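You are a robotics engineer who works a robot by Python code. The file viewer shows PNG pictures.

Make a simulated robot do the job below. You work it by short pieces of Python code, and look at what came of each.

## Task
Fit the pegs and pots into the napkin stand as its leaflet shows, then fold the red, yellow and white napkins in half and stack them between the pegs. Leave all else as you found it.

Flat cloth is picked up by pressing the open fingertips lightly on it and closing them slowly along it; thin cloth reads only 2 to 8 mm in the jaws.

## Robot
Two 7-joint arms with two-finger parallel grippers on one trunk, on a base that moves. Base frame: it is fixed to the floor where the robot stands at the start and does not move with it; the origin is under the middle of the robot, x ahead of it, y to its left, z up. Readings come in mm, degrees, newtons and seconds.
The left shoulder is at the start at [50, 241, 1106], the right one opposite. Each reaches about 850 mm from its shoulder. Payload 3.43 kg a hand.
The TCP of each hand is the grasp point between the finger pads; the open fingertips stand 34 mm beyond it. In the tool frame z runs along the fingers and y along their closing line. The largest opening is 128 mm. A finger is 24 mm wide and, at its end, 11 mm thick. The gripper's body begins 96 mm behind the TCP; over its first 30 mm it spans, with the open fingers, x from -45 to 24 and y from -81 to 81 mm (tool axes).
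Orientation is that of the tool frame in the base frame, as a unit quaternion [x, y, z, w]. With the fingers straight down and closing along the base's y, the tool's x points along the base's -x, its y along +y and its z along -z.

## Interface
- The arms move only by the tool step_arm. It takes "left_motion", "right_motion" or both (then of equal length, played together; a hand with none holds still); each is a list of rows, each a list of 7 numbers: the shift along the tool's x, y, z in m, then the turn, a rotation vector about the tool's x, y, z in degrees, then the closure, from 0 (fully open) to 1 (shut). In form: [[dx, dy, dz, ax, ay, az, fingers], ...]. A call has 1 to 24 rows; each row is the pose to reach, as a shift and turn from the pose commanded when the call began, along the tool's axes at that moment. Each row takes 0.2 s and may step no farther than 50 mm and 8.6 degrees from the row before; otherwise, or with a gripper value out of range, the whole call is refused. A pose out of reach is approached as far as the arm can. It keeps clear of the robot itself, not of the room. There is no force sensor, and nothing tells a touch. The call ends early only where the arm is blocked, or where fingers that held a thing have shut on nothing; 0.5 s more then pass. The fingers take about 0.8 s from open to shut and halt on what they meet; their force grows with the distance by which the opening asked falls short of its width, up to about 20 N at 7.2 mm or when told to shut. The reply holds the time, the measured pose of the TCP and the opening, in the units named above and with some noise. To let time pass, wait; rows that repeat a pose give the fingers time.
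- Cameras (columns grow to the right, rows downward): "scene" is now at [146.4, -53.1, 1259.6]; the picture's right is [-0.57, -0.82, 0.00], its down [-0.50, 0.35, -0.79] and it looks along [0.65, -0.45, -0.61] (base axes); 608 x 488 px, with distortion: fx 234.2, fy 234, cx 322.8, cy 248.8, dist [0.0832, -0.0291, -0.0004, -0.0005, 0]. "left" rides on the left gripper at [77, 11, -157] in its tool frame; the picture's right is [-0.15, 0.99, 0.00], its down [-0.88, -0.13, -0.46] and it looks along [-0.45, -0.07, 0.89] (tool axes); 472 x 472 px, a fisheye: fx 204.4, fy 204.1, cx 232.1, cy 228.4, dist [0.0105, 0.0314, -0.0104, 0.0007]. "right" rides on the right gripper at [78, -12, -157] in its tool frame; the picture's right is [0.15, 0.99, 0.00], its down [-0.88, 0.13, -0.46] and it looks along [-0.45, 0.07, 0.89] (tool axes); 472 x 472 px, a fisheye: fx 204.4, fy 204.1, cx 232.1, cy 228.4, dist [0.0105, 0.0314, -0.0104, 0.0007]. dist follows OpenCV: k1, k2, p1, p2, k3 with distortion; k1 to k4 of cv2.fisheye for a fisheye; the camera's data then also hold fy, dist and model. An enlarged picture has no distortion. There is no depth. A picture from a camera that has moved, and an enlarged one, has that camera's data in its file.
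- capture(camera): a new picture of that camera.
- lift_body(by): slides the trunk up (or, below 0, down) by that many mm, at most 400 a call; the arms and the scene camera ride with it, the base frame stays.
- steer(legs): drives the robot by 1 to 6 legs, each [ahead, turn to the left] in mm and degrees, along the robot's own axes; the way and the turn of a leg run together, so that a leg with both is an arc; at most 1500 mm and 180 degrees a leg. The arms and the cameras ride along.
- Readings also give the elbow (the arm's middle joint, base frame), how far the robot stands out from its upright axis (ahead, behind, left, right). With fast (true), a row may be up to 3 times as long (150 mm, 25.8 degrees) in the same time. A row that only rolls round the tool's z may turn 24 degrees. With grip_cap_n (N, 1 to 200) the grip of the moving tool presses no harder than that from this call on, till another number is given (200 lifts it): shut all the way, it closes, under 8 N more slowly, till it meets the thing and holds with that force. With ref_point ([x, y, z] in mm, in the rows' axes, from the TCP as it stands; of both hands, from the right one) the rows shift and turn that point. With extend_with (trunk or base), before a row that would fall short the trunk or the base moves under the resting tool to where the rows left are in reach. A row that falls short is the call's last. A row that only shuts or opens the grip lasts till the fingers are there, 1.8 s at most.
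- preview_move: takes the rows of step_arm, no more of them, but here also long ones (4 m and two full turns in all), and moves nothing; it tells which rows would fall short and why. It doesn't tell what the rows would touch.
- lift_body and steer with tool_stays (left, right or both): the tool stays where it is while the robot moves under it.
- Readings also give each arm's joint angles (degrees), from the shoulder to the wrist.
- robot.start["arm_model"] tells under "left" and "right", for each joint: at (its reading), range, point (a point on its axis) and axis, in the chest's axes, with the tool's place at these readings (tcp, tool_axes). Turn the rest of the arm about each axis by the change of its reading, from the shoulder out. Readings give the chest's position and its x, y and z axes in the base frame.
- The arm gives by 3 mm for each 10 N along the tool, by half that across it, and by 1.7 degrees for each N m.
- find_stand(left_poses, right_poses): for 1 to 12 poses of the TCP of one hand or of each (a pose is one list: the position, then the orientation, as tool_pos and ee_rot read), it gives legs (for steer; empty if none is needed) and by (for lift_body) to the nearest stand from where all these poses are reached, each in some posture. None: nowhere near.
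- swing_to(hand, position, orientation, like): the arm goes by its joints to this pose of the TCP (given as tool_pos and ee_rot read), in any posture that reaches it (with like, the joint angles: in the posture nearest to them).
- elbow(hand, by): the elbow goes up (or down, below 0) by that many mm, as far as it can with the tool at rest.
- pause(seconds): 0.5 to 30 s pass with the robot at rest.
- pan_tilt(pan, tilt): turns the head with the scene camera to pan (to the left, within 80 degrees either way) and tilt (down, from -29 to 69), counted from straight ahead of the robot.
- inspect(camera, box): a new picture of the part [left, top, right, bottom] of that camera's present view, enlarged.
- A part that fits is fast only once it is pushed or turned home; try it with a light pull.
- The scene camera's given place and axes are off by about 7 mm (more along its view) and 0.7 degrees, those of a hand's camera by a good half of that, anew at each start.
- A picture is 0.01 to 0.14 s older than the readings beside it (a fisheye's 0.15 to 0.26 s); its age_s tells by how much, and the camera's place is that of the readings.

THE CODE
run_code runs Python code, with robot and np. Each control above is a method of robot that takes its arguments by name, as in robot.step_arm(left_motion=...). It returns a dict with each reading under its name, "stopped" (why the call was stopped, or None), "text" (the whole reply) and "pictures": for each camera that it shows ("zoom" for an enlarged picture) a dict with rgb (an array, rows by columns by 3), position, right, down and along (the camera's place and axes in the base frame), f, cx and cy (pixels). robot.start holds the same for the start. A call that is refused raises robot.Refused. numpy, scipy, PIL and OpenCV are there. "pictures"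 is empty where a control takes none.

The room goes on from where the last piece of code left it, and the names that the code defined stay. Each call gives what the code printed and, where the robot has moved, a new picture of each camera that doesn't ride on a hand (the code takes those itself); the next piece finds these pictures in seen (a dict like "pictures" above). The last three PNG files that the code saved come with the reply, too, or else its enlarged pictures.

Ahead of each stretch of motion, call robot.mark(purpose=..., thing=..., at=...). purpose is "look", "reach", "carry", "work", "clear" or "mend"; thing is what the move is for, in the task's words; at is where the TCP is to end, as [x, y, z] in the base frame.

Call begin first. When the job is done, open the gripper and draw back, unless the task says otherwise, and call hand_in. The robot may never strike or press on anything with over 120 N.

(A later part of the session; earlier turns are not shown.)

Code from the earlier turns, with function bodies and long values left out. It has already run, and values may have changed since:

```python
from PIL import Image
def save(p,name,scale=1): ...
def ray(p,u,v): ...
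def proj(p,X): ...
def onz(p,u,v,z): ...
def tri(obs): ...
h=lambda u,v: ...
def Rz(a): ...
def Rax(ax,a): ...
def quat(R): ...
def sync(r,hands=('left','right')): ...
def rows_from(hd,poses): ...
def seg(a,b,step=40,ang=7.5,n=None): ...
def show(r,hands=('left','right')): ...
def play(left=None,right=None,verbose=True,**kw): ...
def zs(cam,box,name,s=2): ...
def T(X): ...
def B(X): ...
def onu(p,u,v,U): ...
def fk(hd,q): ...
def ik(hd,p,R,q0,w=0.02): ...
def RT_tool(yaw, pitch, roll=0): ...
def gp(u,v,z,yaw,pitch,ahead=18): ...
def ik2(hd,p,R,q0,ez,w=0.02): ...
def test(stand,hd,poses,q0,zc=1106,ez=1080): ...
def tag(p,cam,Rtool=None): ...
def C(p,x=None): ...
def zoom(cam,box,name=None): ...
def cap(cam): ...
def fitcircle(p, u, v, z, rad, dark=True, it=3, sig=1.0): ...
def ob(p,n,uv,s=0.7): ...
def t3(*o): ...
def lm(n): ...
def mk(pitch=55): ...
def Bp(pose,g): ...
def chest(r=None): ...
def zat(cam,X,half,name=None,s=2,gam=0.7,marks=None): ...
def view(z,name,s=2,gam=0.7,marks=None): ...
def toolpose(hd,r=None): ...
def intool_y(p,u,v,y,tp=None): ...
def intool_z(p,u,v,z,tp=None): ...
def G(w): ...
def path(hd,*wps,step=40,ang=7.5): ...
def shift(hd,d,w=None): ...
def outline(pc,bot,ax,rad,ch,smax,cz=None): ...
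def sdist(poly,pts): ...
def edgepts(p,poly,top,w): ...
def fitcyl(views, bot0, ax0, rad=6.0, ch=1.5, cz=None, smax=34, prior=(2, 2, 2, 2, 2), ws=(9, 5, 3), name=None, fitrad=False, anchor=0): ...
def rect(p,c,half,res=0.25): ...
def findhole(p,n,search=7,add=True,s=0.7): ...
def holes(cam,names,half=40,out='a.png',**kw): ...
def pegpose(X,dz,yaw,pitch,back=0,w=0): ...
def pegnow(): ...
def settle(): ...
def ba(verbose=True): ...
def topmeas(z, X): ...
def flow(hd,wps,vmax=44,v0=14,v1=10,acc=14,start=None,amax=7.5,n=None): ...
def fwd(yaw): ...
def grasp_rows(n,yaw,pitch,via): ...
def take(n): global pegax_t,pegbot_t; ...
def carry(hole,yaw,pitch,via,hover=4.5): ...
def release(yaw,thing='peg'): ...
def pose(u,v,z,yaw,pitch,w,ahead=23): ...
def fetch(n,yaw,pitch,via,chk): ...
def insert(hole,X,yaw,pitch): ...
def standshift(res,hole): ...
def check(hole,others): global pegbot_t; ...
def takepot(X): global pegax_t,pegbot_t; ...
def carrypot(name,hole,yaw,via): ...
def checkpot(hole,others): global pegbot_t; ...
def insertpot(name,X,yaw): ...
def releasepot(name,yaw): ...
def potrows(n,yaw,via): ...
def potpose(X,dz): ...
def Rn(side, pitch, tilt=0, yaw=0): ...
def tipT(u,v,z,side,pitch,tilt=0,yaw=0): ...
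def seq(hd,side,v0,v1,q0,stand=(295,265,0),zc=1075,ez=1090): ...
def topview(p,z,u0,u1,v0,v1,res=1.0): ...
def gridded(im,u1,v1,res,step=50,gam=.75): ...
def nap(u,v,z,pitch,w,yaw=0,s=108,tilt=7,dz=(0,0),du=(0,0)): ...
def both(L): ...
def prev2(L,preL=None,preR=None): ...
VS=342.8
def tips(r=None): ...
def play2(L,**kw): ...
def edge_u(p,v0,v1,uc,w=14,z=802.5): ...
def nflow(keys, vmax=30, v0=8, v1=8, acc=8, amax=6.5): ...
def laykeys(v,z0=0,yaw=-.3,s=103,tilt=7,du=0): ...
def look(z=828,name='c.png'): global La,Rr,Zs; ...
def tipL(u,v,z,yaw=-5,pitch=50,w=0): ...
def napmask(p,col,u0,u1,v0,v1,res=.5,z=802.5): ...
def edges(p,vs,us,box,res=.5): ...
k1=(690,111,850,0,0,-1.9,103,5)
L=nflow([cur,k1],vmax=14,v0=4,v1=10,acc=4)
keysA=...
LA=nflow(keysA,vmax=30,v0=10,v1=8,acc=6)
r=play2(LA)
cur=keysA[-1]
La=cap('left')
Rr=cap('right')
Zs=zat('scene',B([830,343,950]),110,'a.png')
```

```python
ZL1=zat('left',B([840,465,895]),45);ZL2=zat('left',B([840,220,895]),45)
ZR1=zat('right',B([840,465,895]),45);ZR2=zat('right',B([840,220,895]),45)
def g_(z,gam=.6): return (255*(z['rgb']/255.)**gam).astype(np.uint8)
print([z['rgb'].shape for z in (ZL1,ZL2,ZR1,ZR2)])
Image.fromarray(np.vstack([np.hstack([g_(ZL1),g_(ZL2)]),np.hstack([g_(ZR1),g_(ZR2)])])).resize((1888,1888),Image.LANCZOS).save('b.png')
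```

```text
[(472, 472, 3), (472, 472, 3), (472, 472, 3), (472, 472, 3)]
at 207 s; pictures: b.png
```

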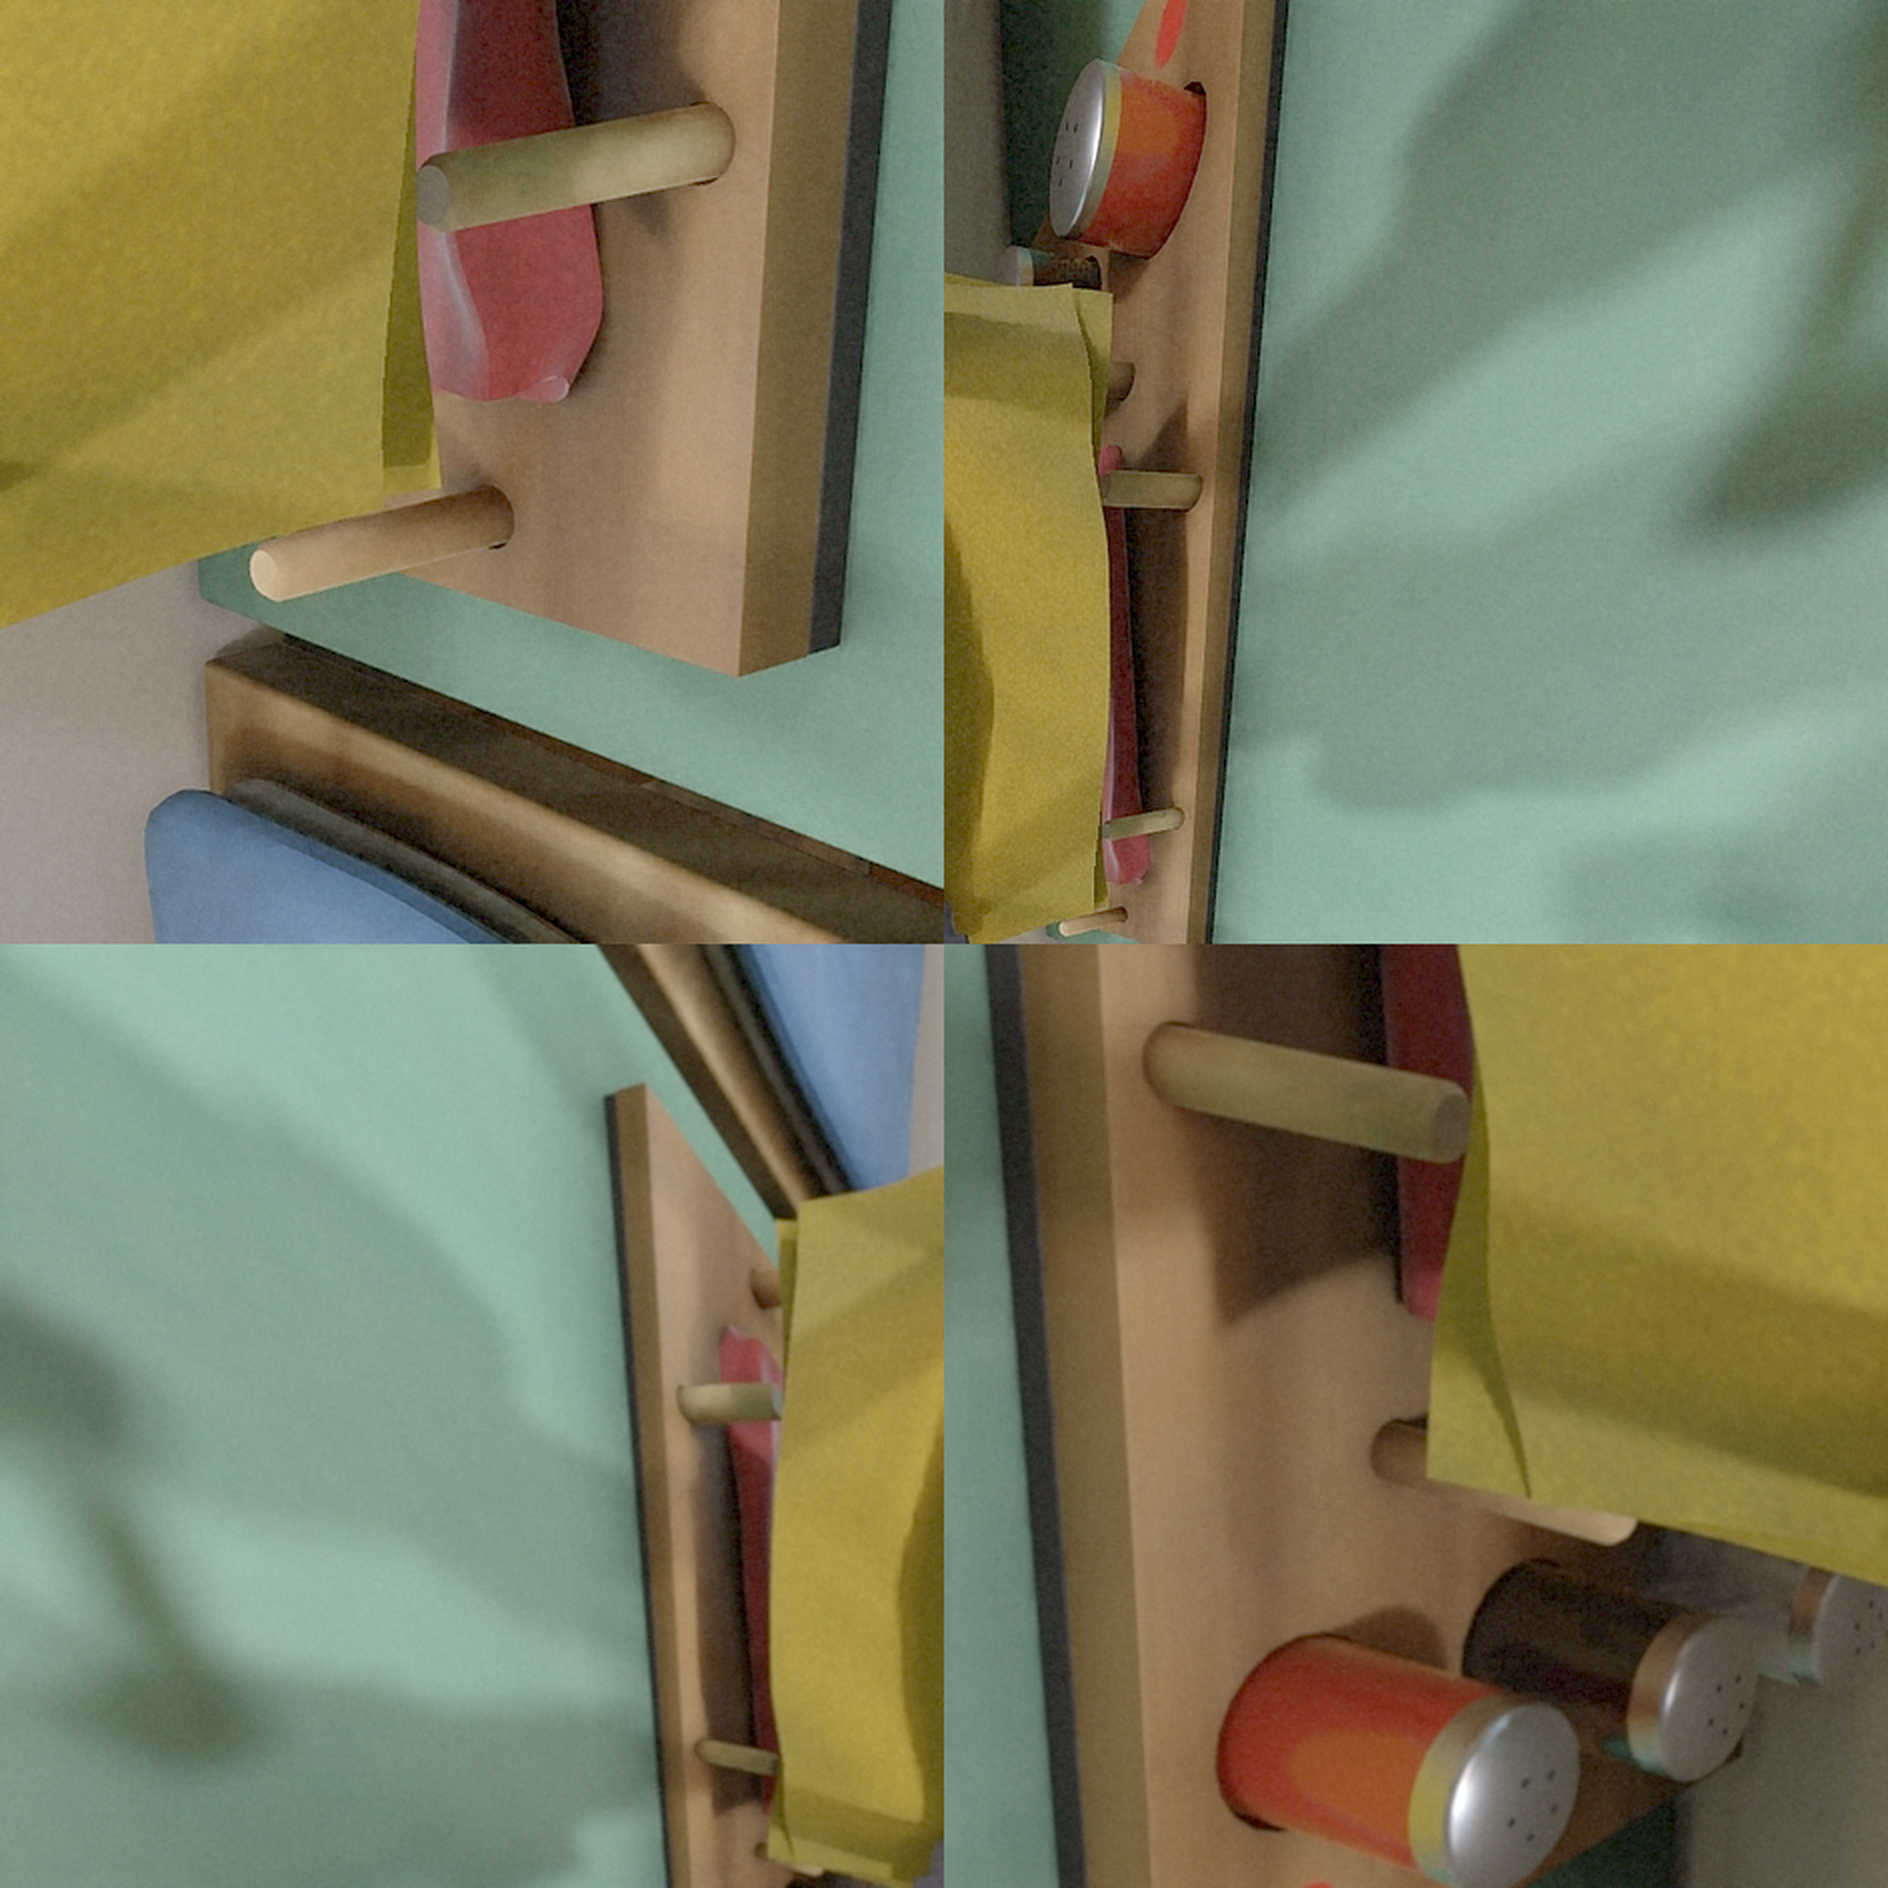

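```python
print('left far',t3((ZL1,441,487),(ZR1,776,1220-944),(Zs,279,645)))
print('left near',t3((ZL1,385,497),(ZR1,798,1203-944),(Zs,260,627)))
print('right far',t3((ZL2,1112-944,293),(ZR2,1427-944,1477-944)))
print('right near',t3((ZL2,1072-944,283),(ZR2,1530-944,1497-944)))
```

```text
left far (array([829.65, 461.34, 897.98]), [0.1, 0.2, 0.3])
left near (array([822.12, 458.66, 913.74]), [0.5, 0.5, 1.0])
right far (array([832.07, 216.12, 892.68]), [0.3, 0.3])
right near (array([827.81, 219.05, 914.33]), [0.3, 0.3])
at 207 s; pictures: none, as the robot has not moved
```

```python
VY=348.5
keysB=[cur,(880,VY-1,1004,74,0,-.3,103,7),(945,VY,984,73,0,-.3,103,7),(1011,VY,957,68,0,-.3,103,7)]
LB=nflow(keysB,vmax=26,v0=8,v1=6,acc=6)
keysC=[keysB[-1]]+[(u,VY,z,th,0,-.3,103,7) for u,z,th in [(1001,939,65),(976,916,62),(946,890,57),(917,865,52),(891,847,48)]]
LC=nflow(keysC,vmax=20,v0=6,v1=6,acc=6)
print(len(LB),len(LC));t=prev2(LB+LC)
if 'every row' in t:
    robot.mark(purpose='carry',thing='yellow napkin',at=list(LC[-1][0][0]))
    r=play2(LB+LC);cur=keysC[-1]
    La=cap('left');Rr=cap('right')
    Image.fromarray(np.hstack([La['rgb'],Rr['rgb']])).resize((1888,944),Image.LANCZOS).save('b.png')
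    look(835)
```

```text
10 10
every row is in reach
t 211.0 None tips [891.62 451.42 846.16] [890.3  244.95 846.78] err [ 0.22 -0.06 -0.68] [-0.16 -0.33 -0.18] w 1.9 1.9
at 211 s; pictures: scene, b.png, a.png, c.png
```

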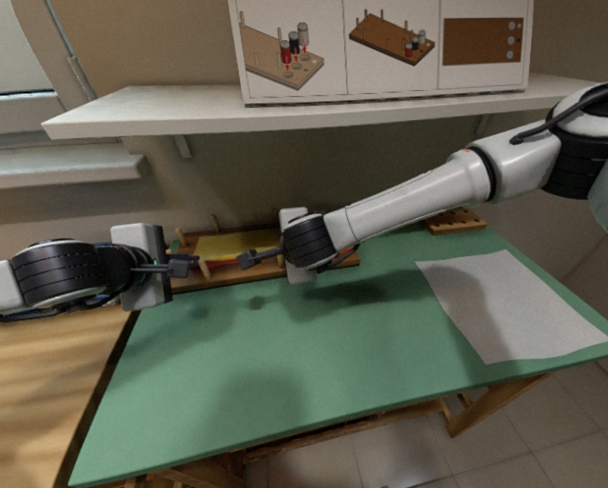

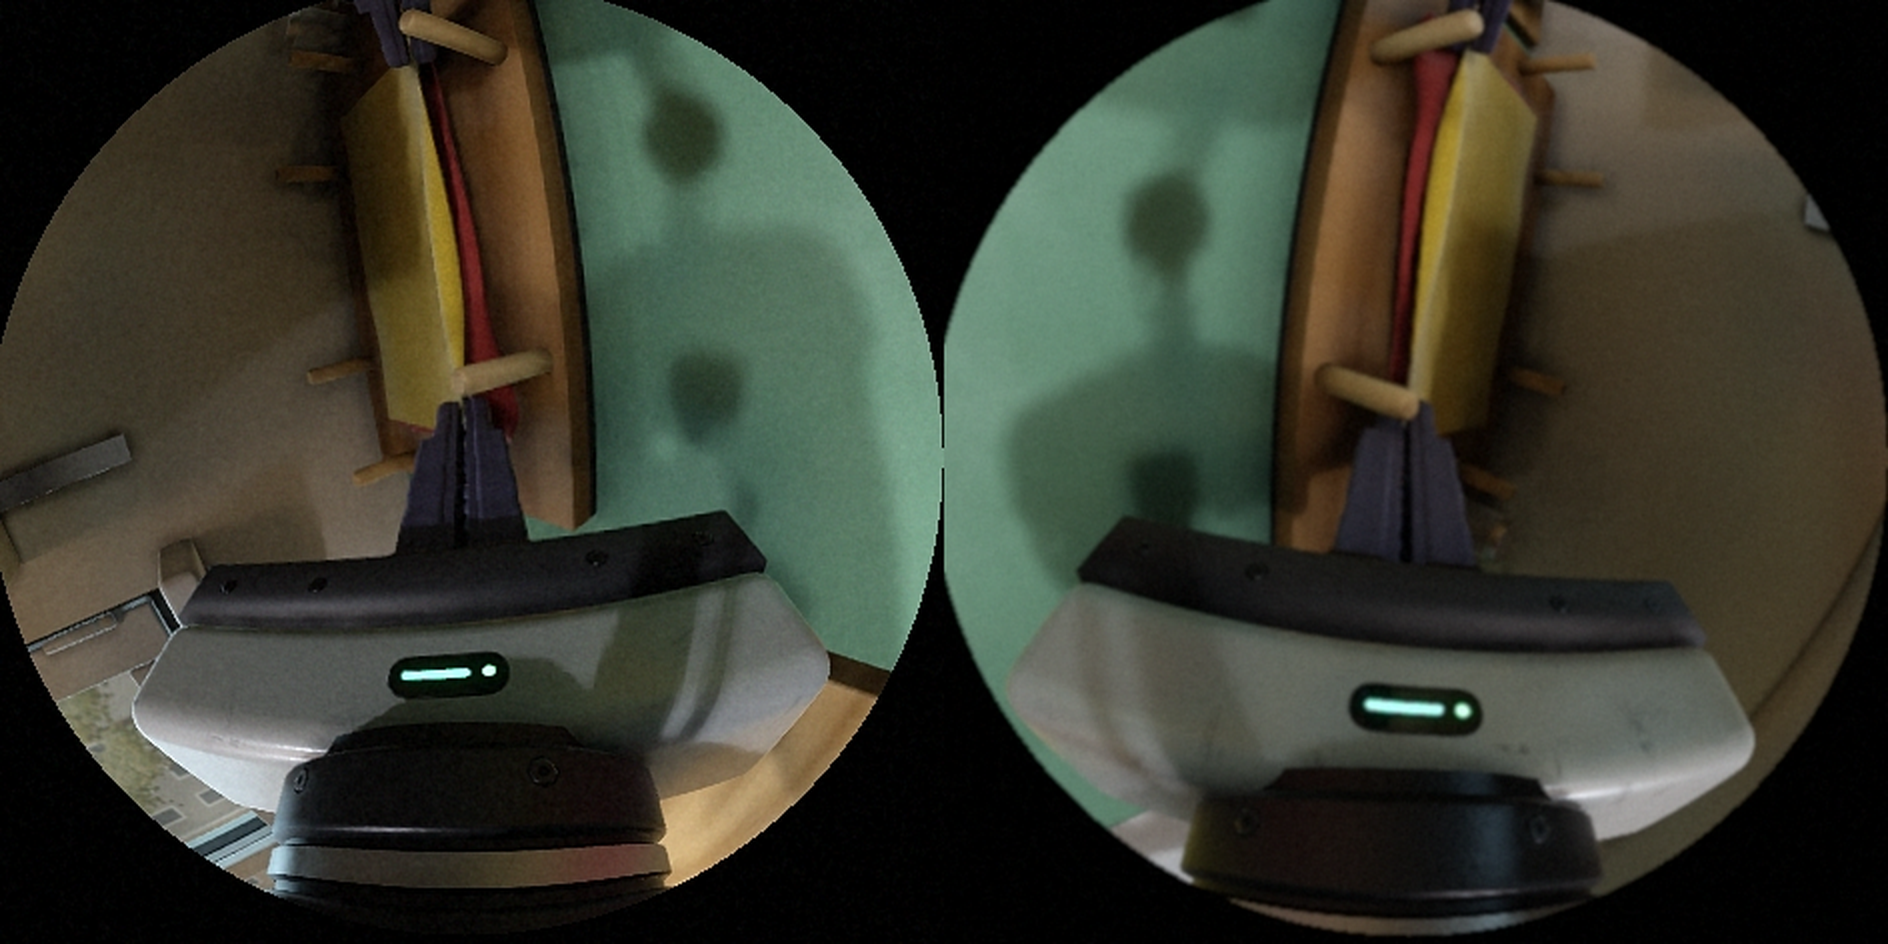

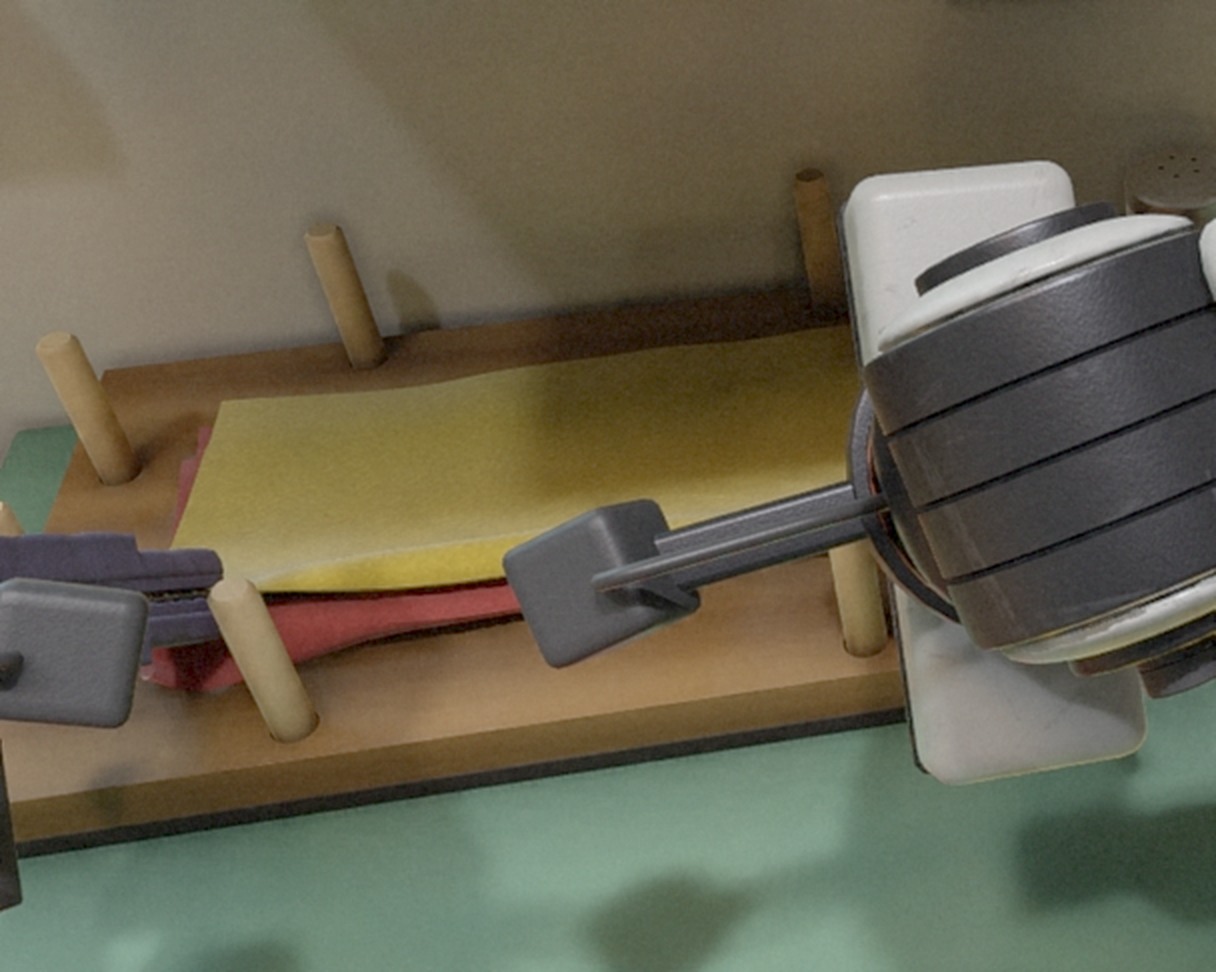

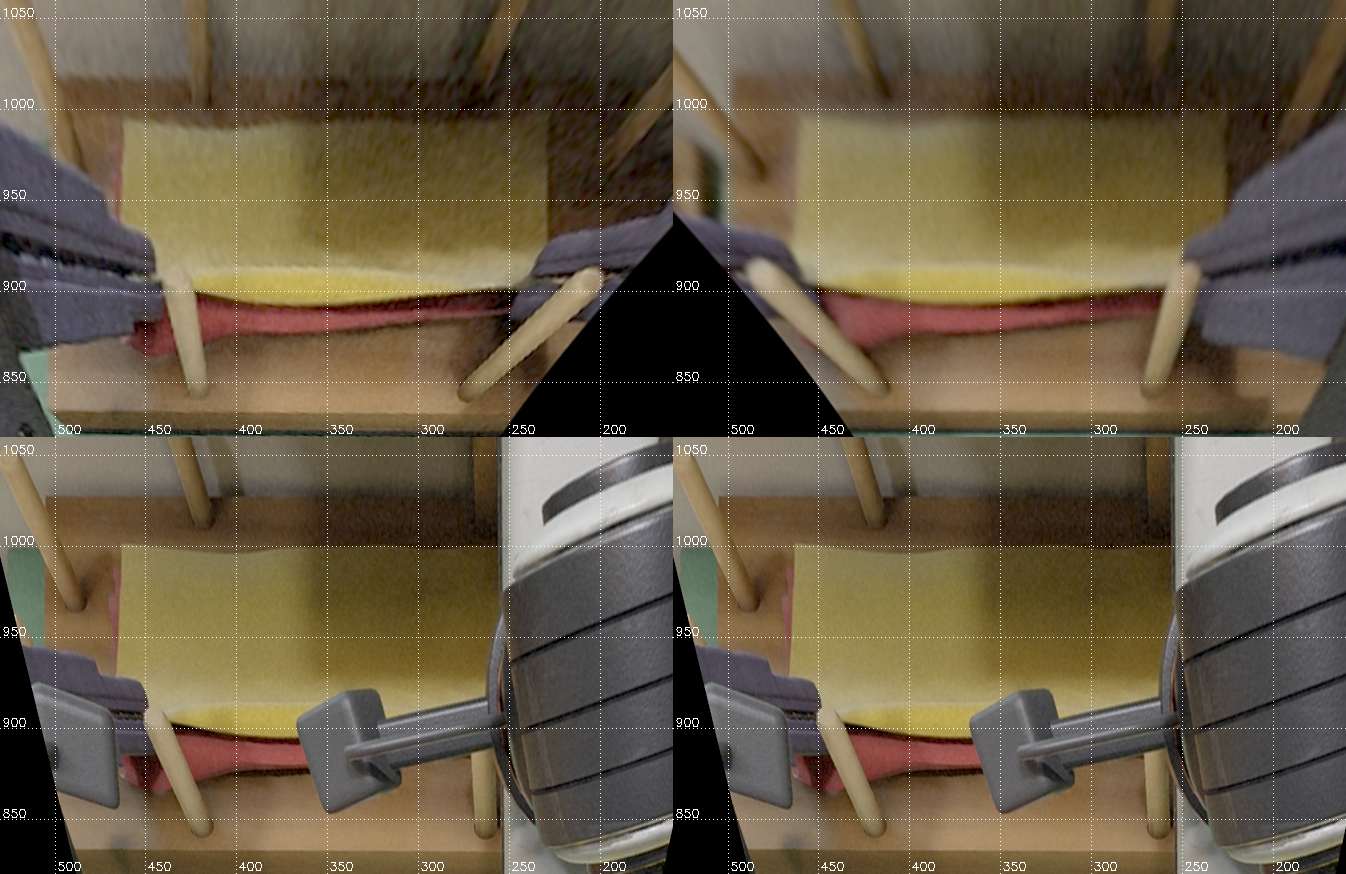

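```python
k=lambda u,z,th,w:(u,VY,z,th,w,-.3,103,7)
L=[nap(*k(892,850.5,48,0)),nap(*k(892,850.5,48,14))]
keysD=[k(892,850.5,48,14),k(874,861,48,14),k(854,881,48,14),k(838,915,45,14)]
L+=nflow(keysD,vmax=22,v0=8,v1=10,acc=6)
robot.mark(purpose='clear',thing='yellow napkin',at=list(L[-1][0][0]))
r=play2(L);cur=keysD[-1]
settle()
look(832)
Image.fromarray(np.hstack([g_(La,.7),g_(Rr,.7)])).resize((1888,944),Image.LANCZOS).save('b.png')
```

```text
t 213.4 None tips [837.88 451.6  914.43] [837.43 244.74 915.38] err [-0.64  0.15 -0.56] [-0.   -0.6   0.44] w 13.9 13.9
at 214 s; pictures: scene, a.png, c.png, b.png
```

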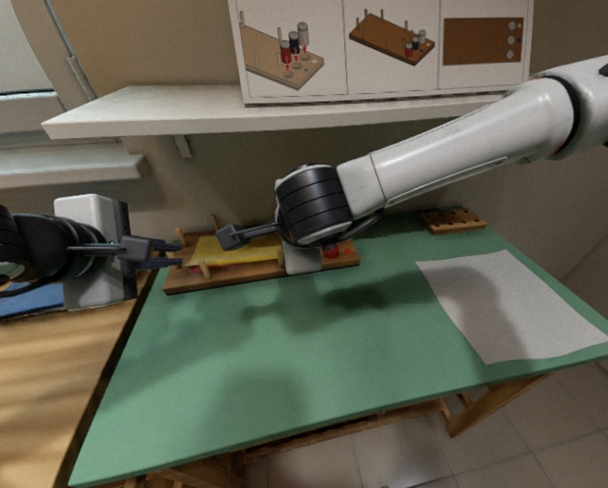

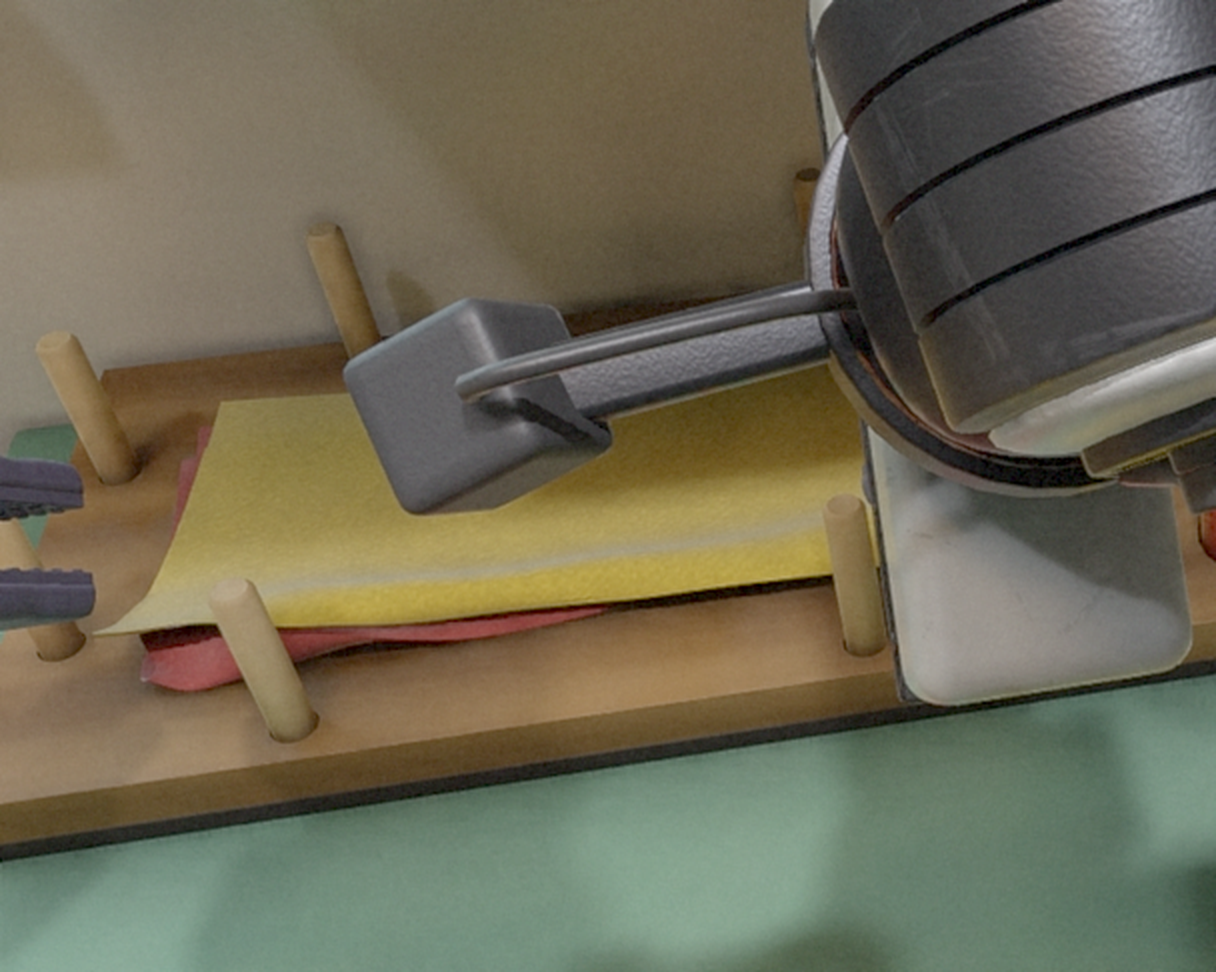

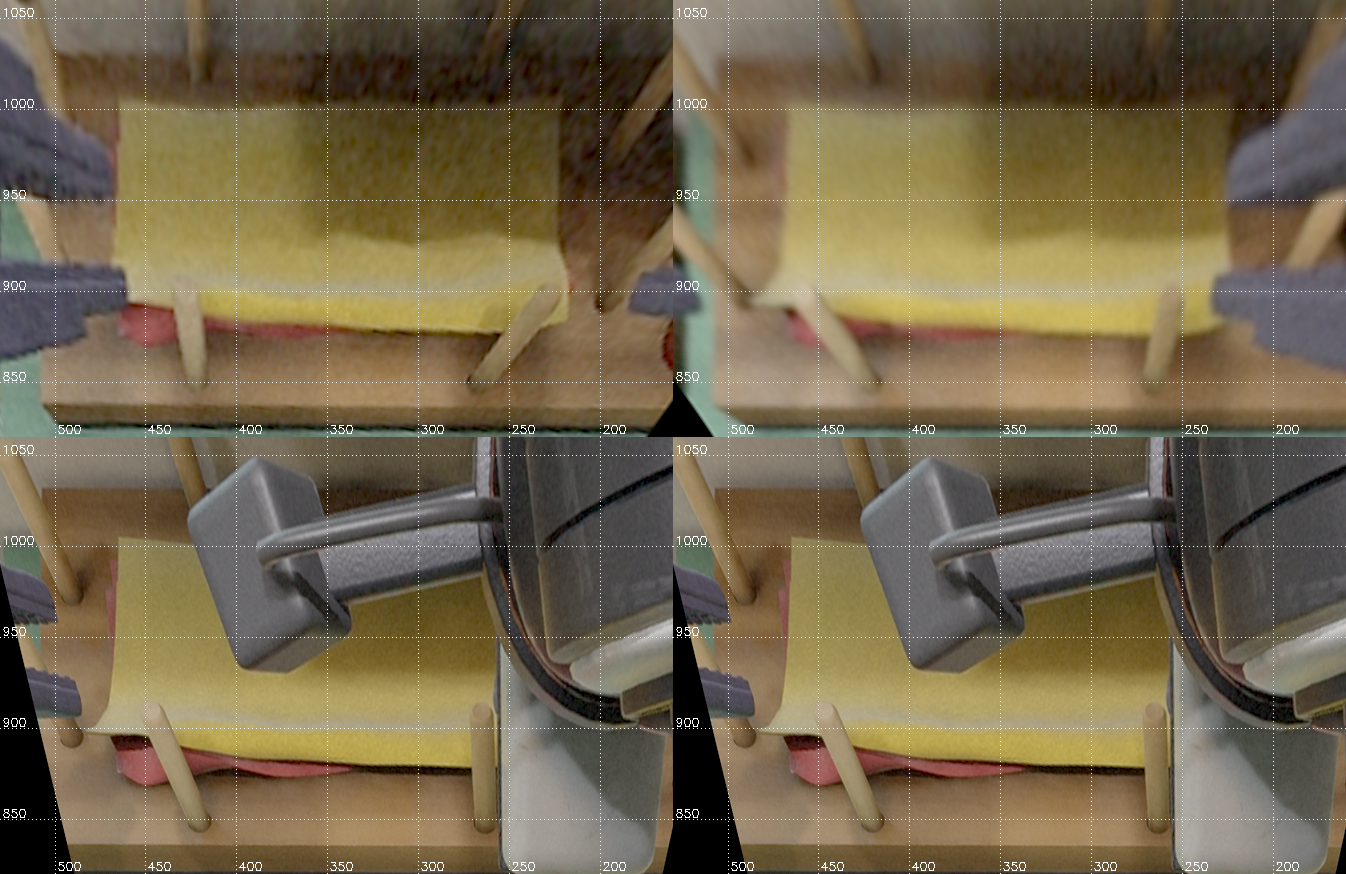

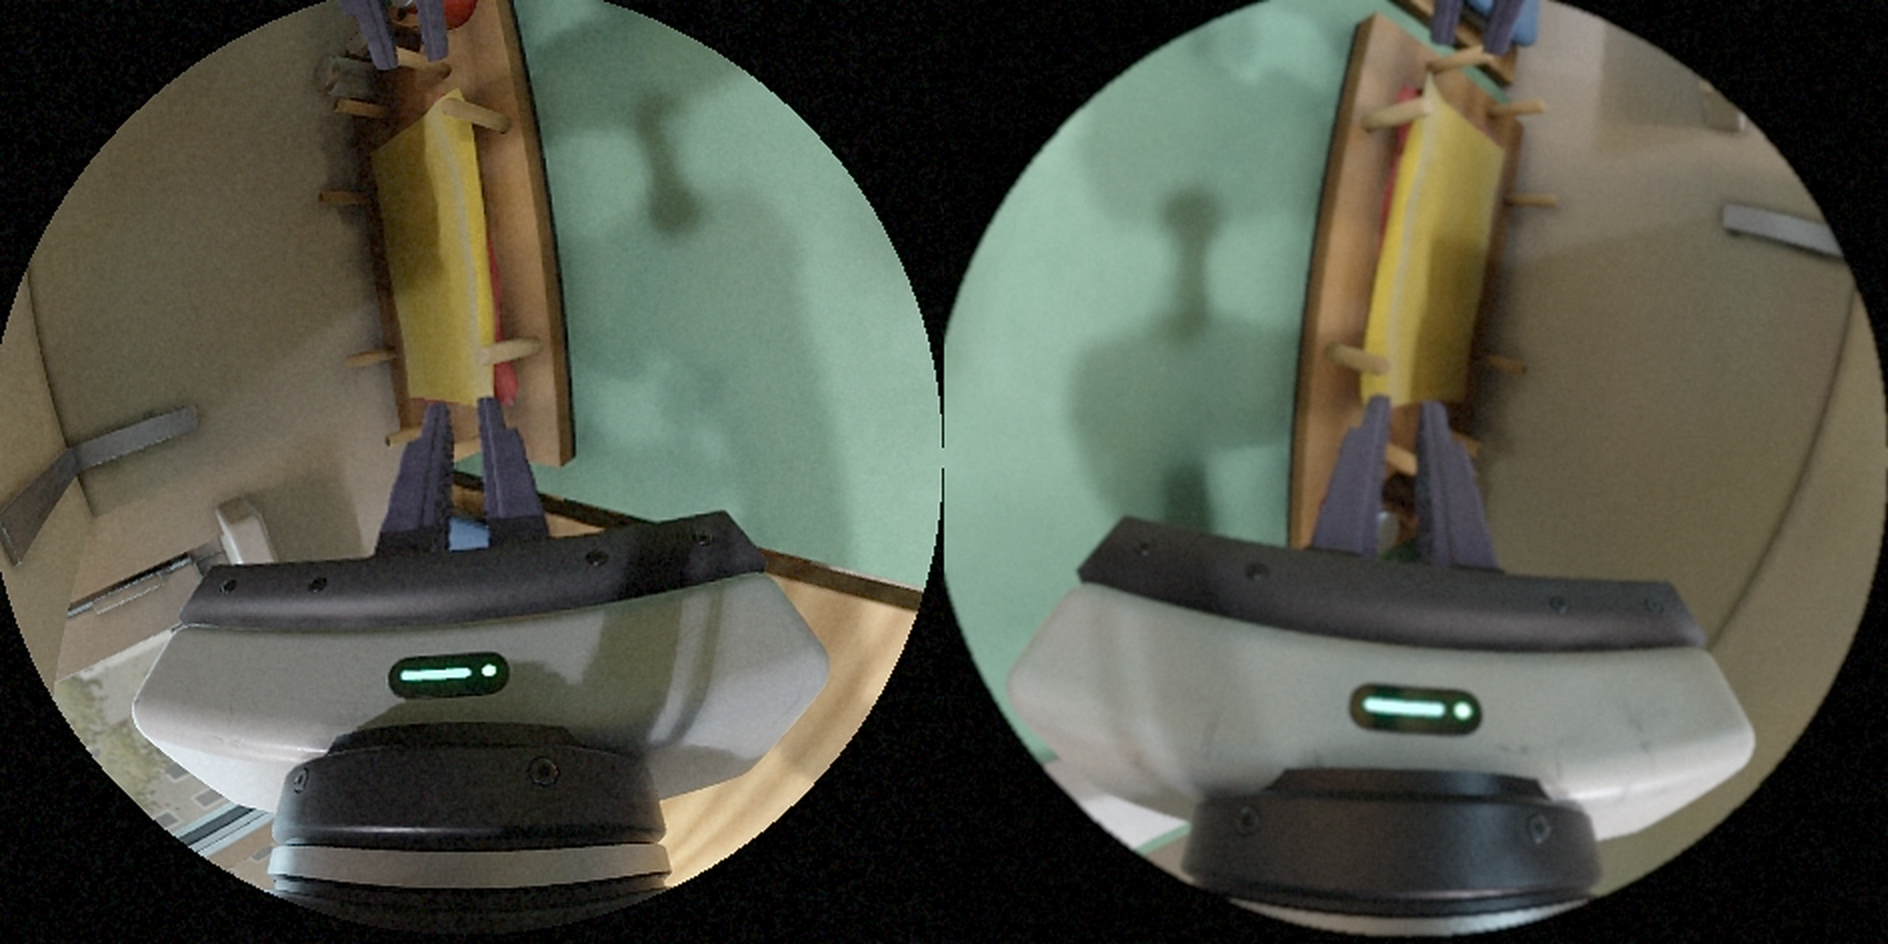

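```python
ZL1=zat('left',B([930,455,835]),55);ZL2=zat('left',B([930,240,835]),45)
ZR1=zat('right',B([930,455,835]),45);ZR2=zat('right',B([930,240,835]),55)
Image.fromarray(np.vstack([np.hstack([g_(ZL1),g_(ZL2)]),np.hstack([g_(ZR1),g_(ZR2)])])).resize((1888,1888),Image.LANCZOS).save('b.png')
Z2=zat('scene',B([930,460,835]),40,'a.png',gam=.6)
```

```text
at 214 s; pictures: b.png, a.png
```

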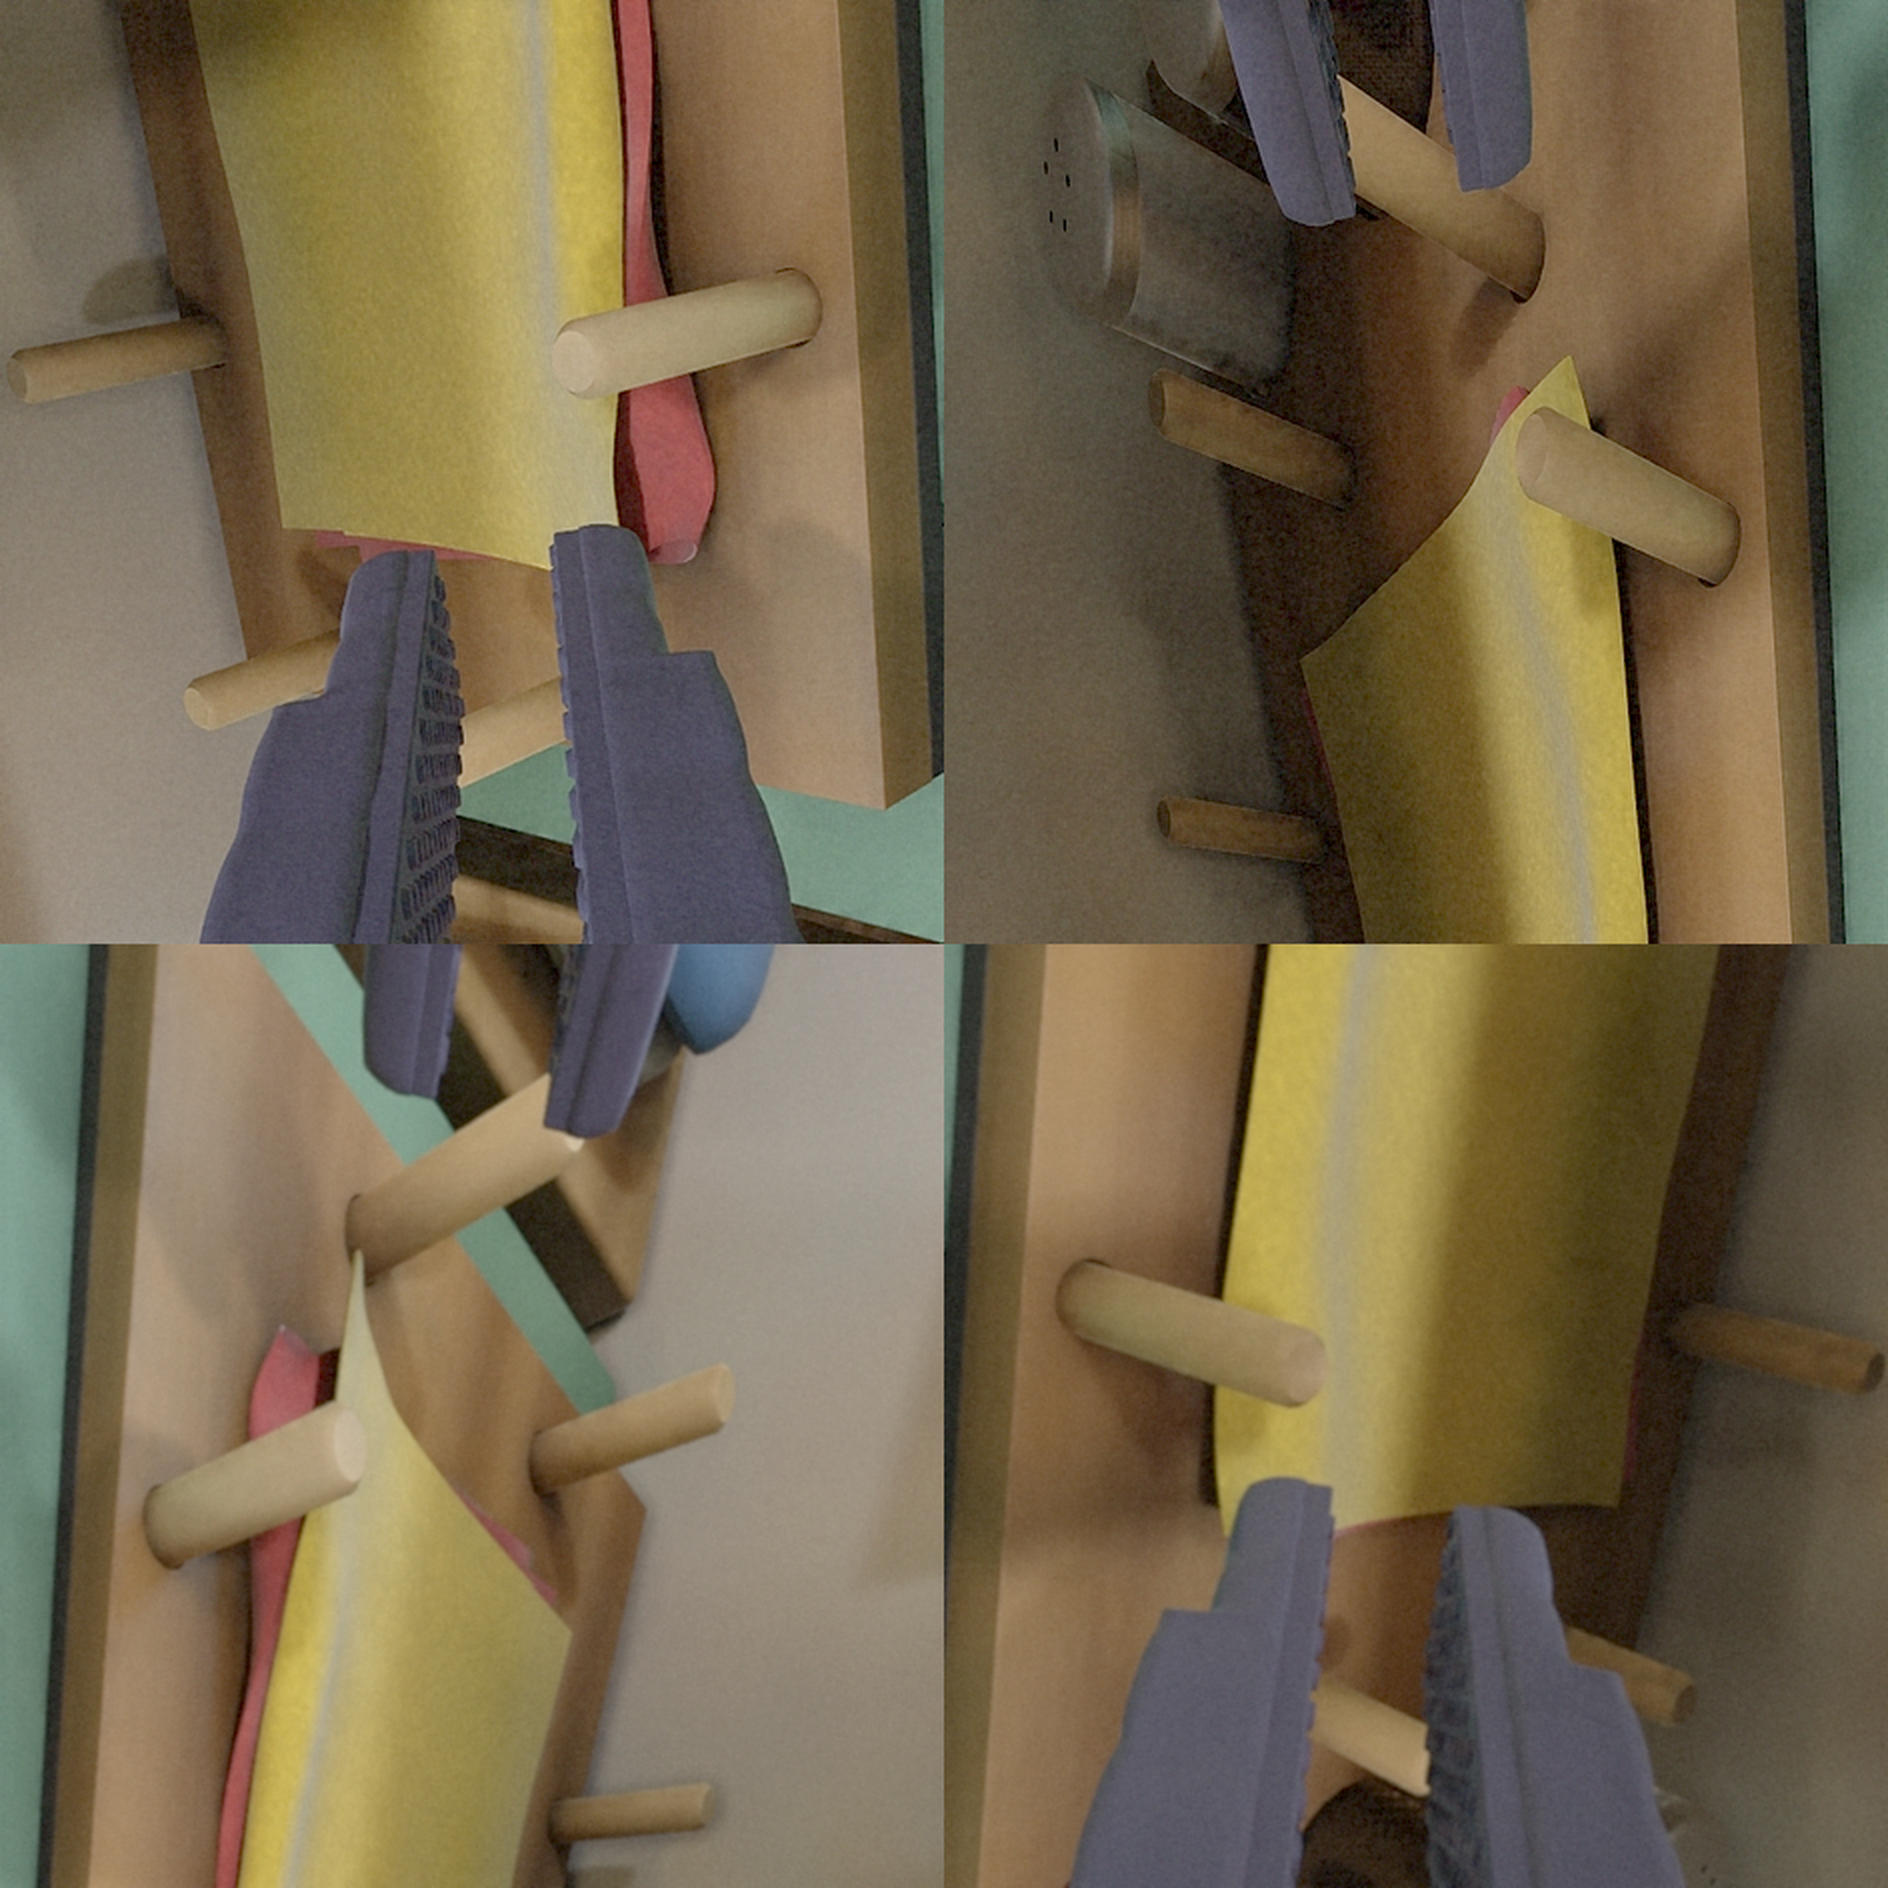

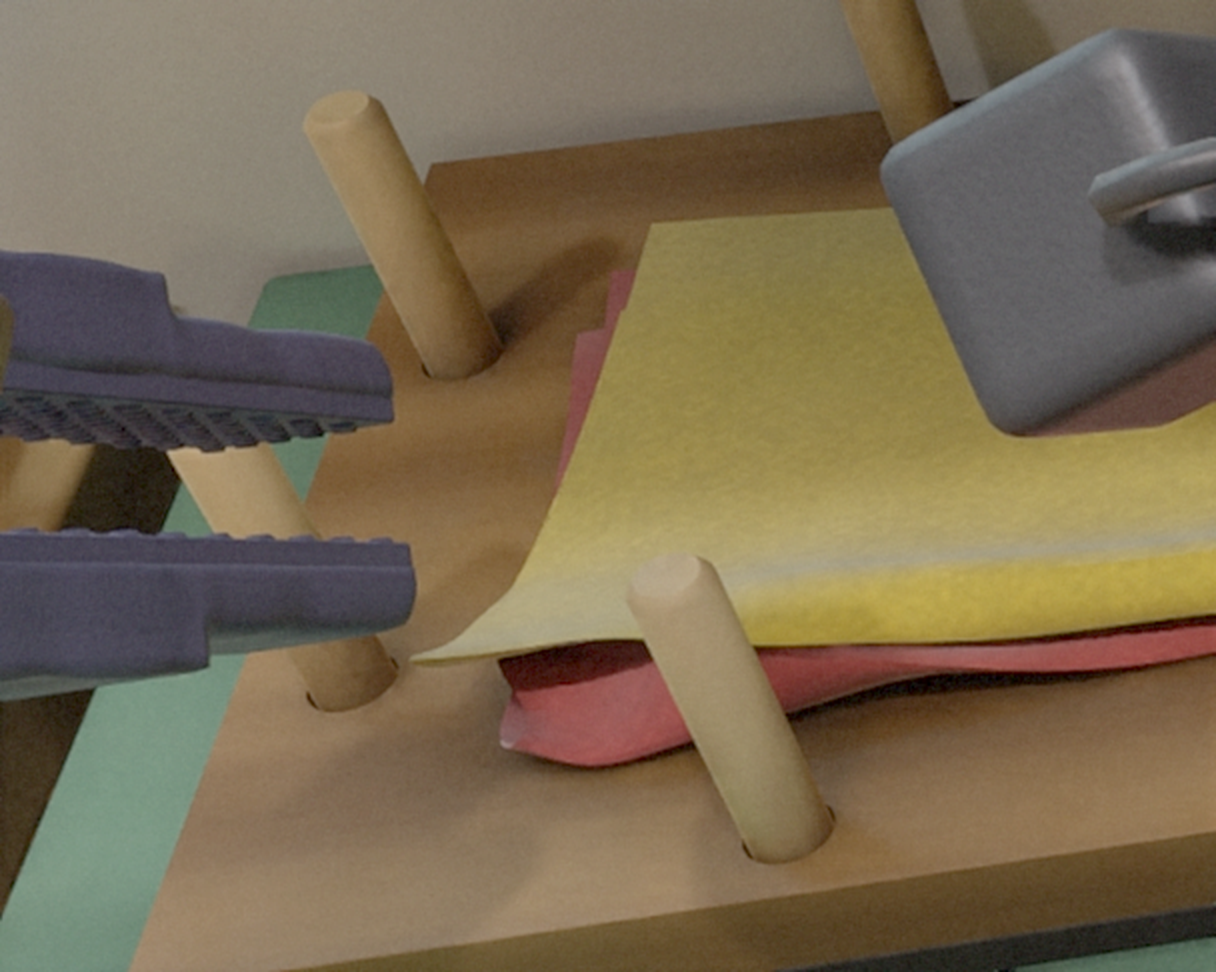

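```python
print('fold left',t3((ZR1,358,1250-944),(Z2,412,658)))
print('back left',t3((ZL1,282,527),(ZR1,571,1634-944),(Z2,651,224)))
print('back right',t3((ZL2,1302-944,660),(ZR2,1618-944,1507-944)))
print('red corner a',t3((ZL1,316,545),(Z2,612,272)),'b',t3((ZL1,360,557),(Z2,577,335)))
Zw=zat('scene',B([697,-190,802]),110,'a.png',gam=.8)
Image.fromarray(gridded(topview(Zw,802.5,540,860,-350,-20,.4),860,-20,.4)).save('c.png')
```

```text
fold left (array([873.35, 469.26, 854.46]), [0.0, 0.0])
back left (array([1003.87,  465.02,  832.32]), [0.4, 0.2, 0.5])
back right (array([1007.46,  222.14,  832.08]), [0.8, 0.8])
red corner a (array([990.35, 468.69, 832.98]), [0.2, 0.2]) b (array([968.59, 469.26, 837.07]), [0.0, 0.0])
at 214 s; pictures: a.png, c.png
```

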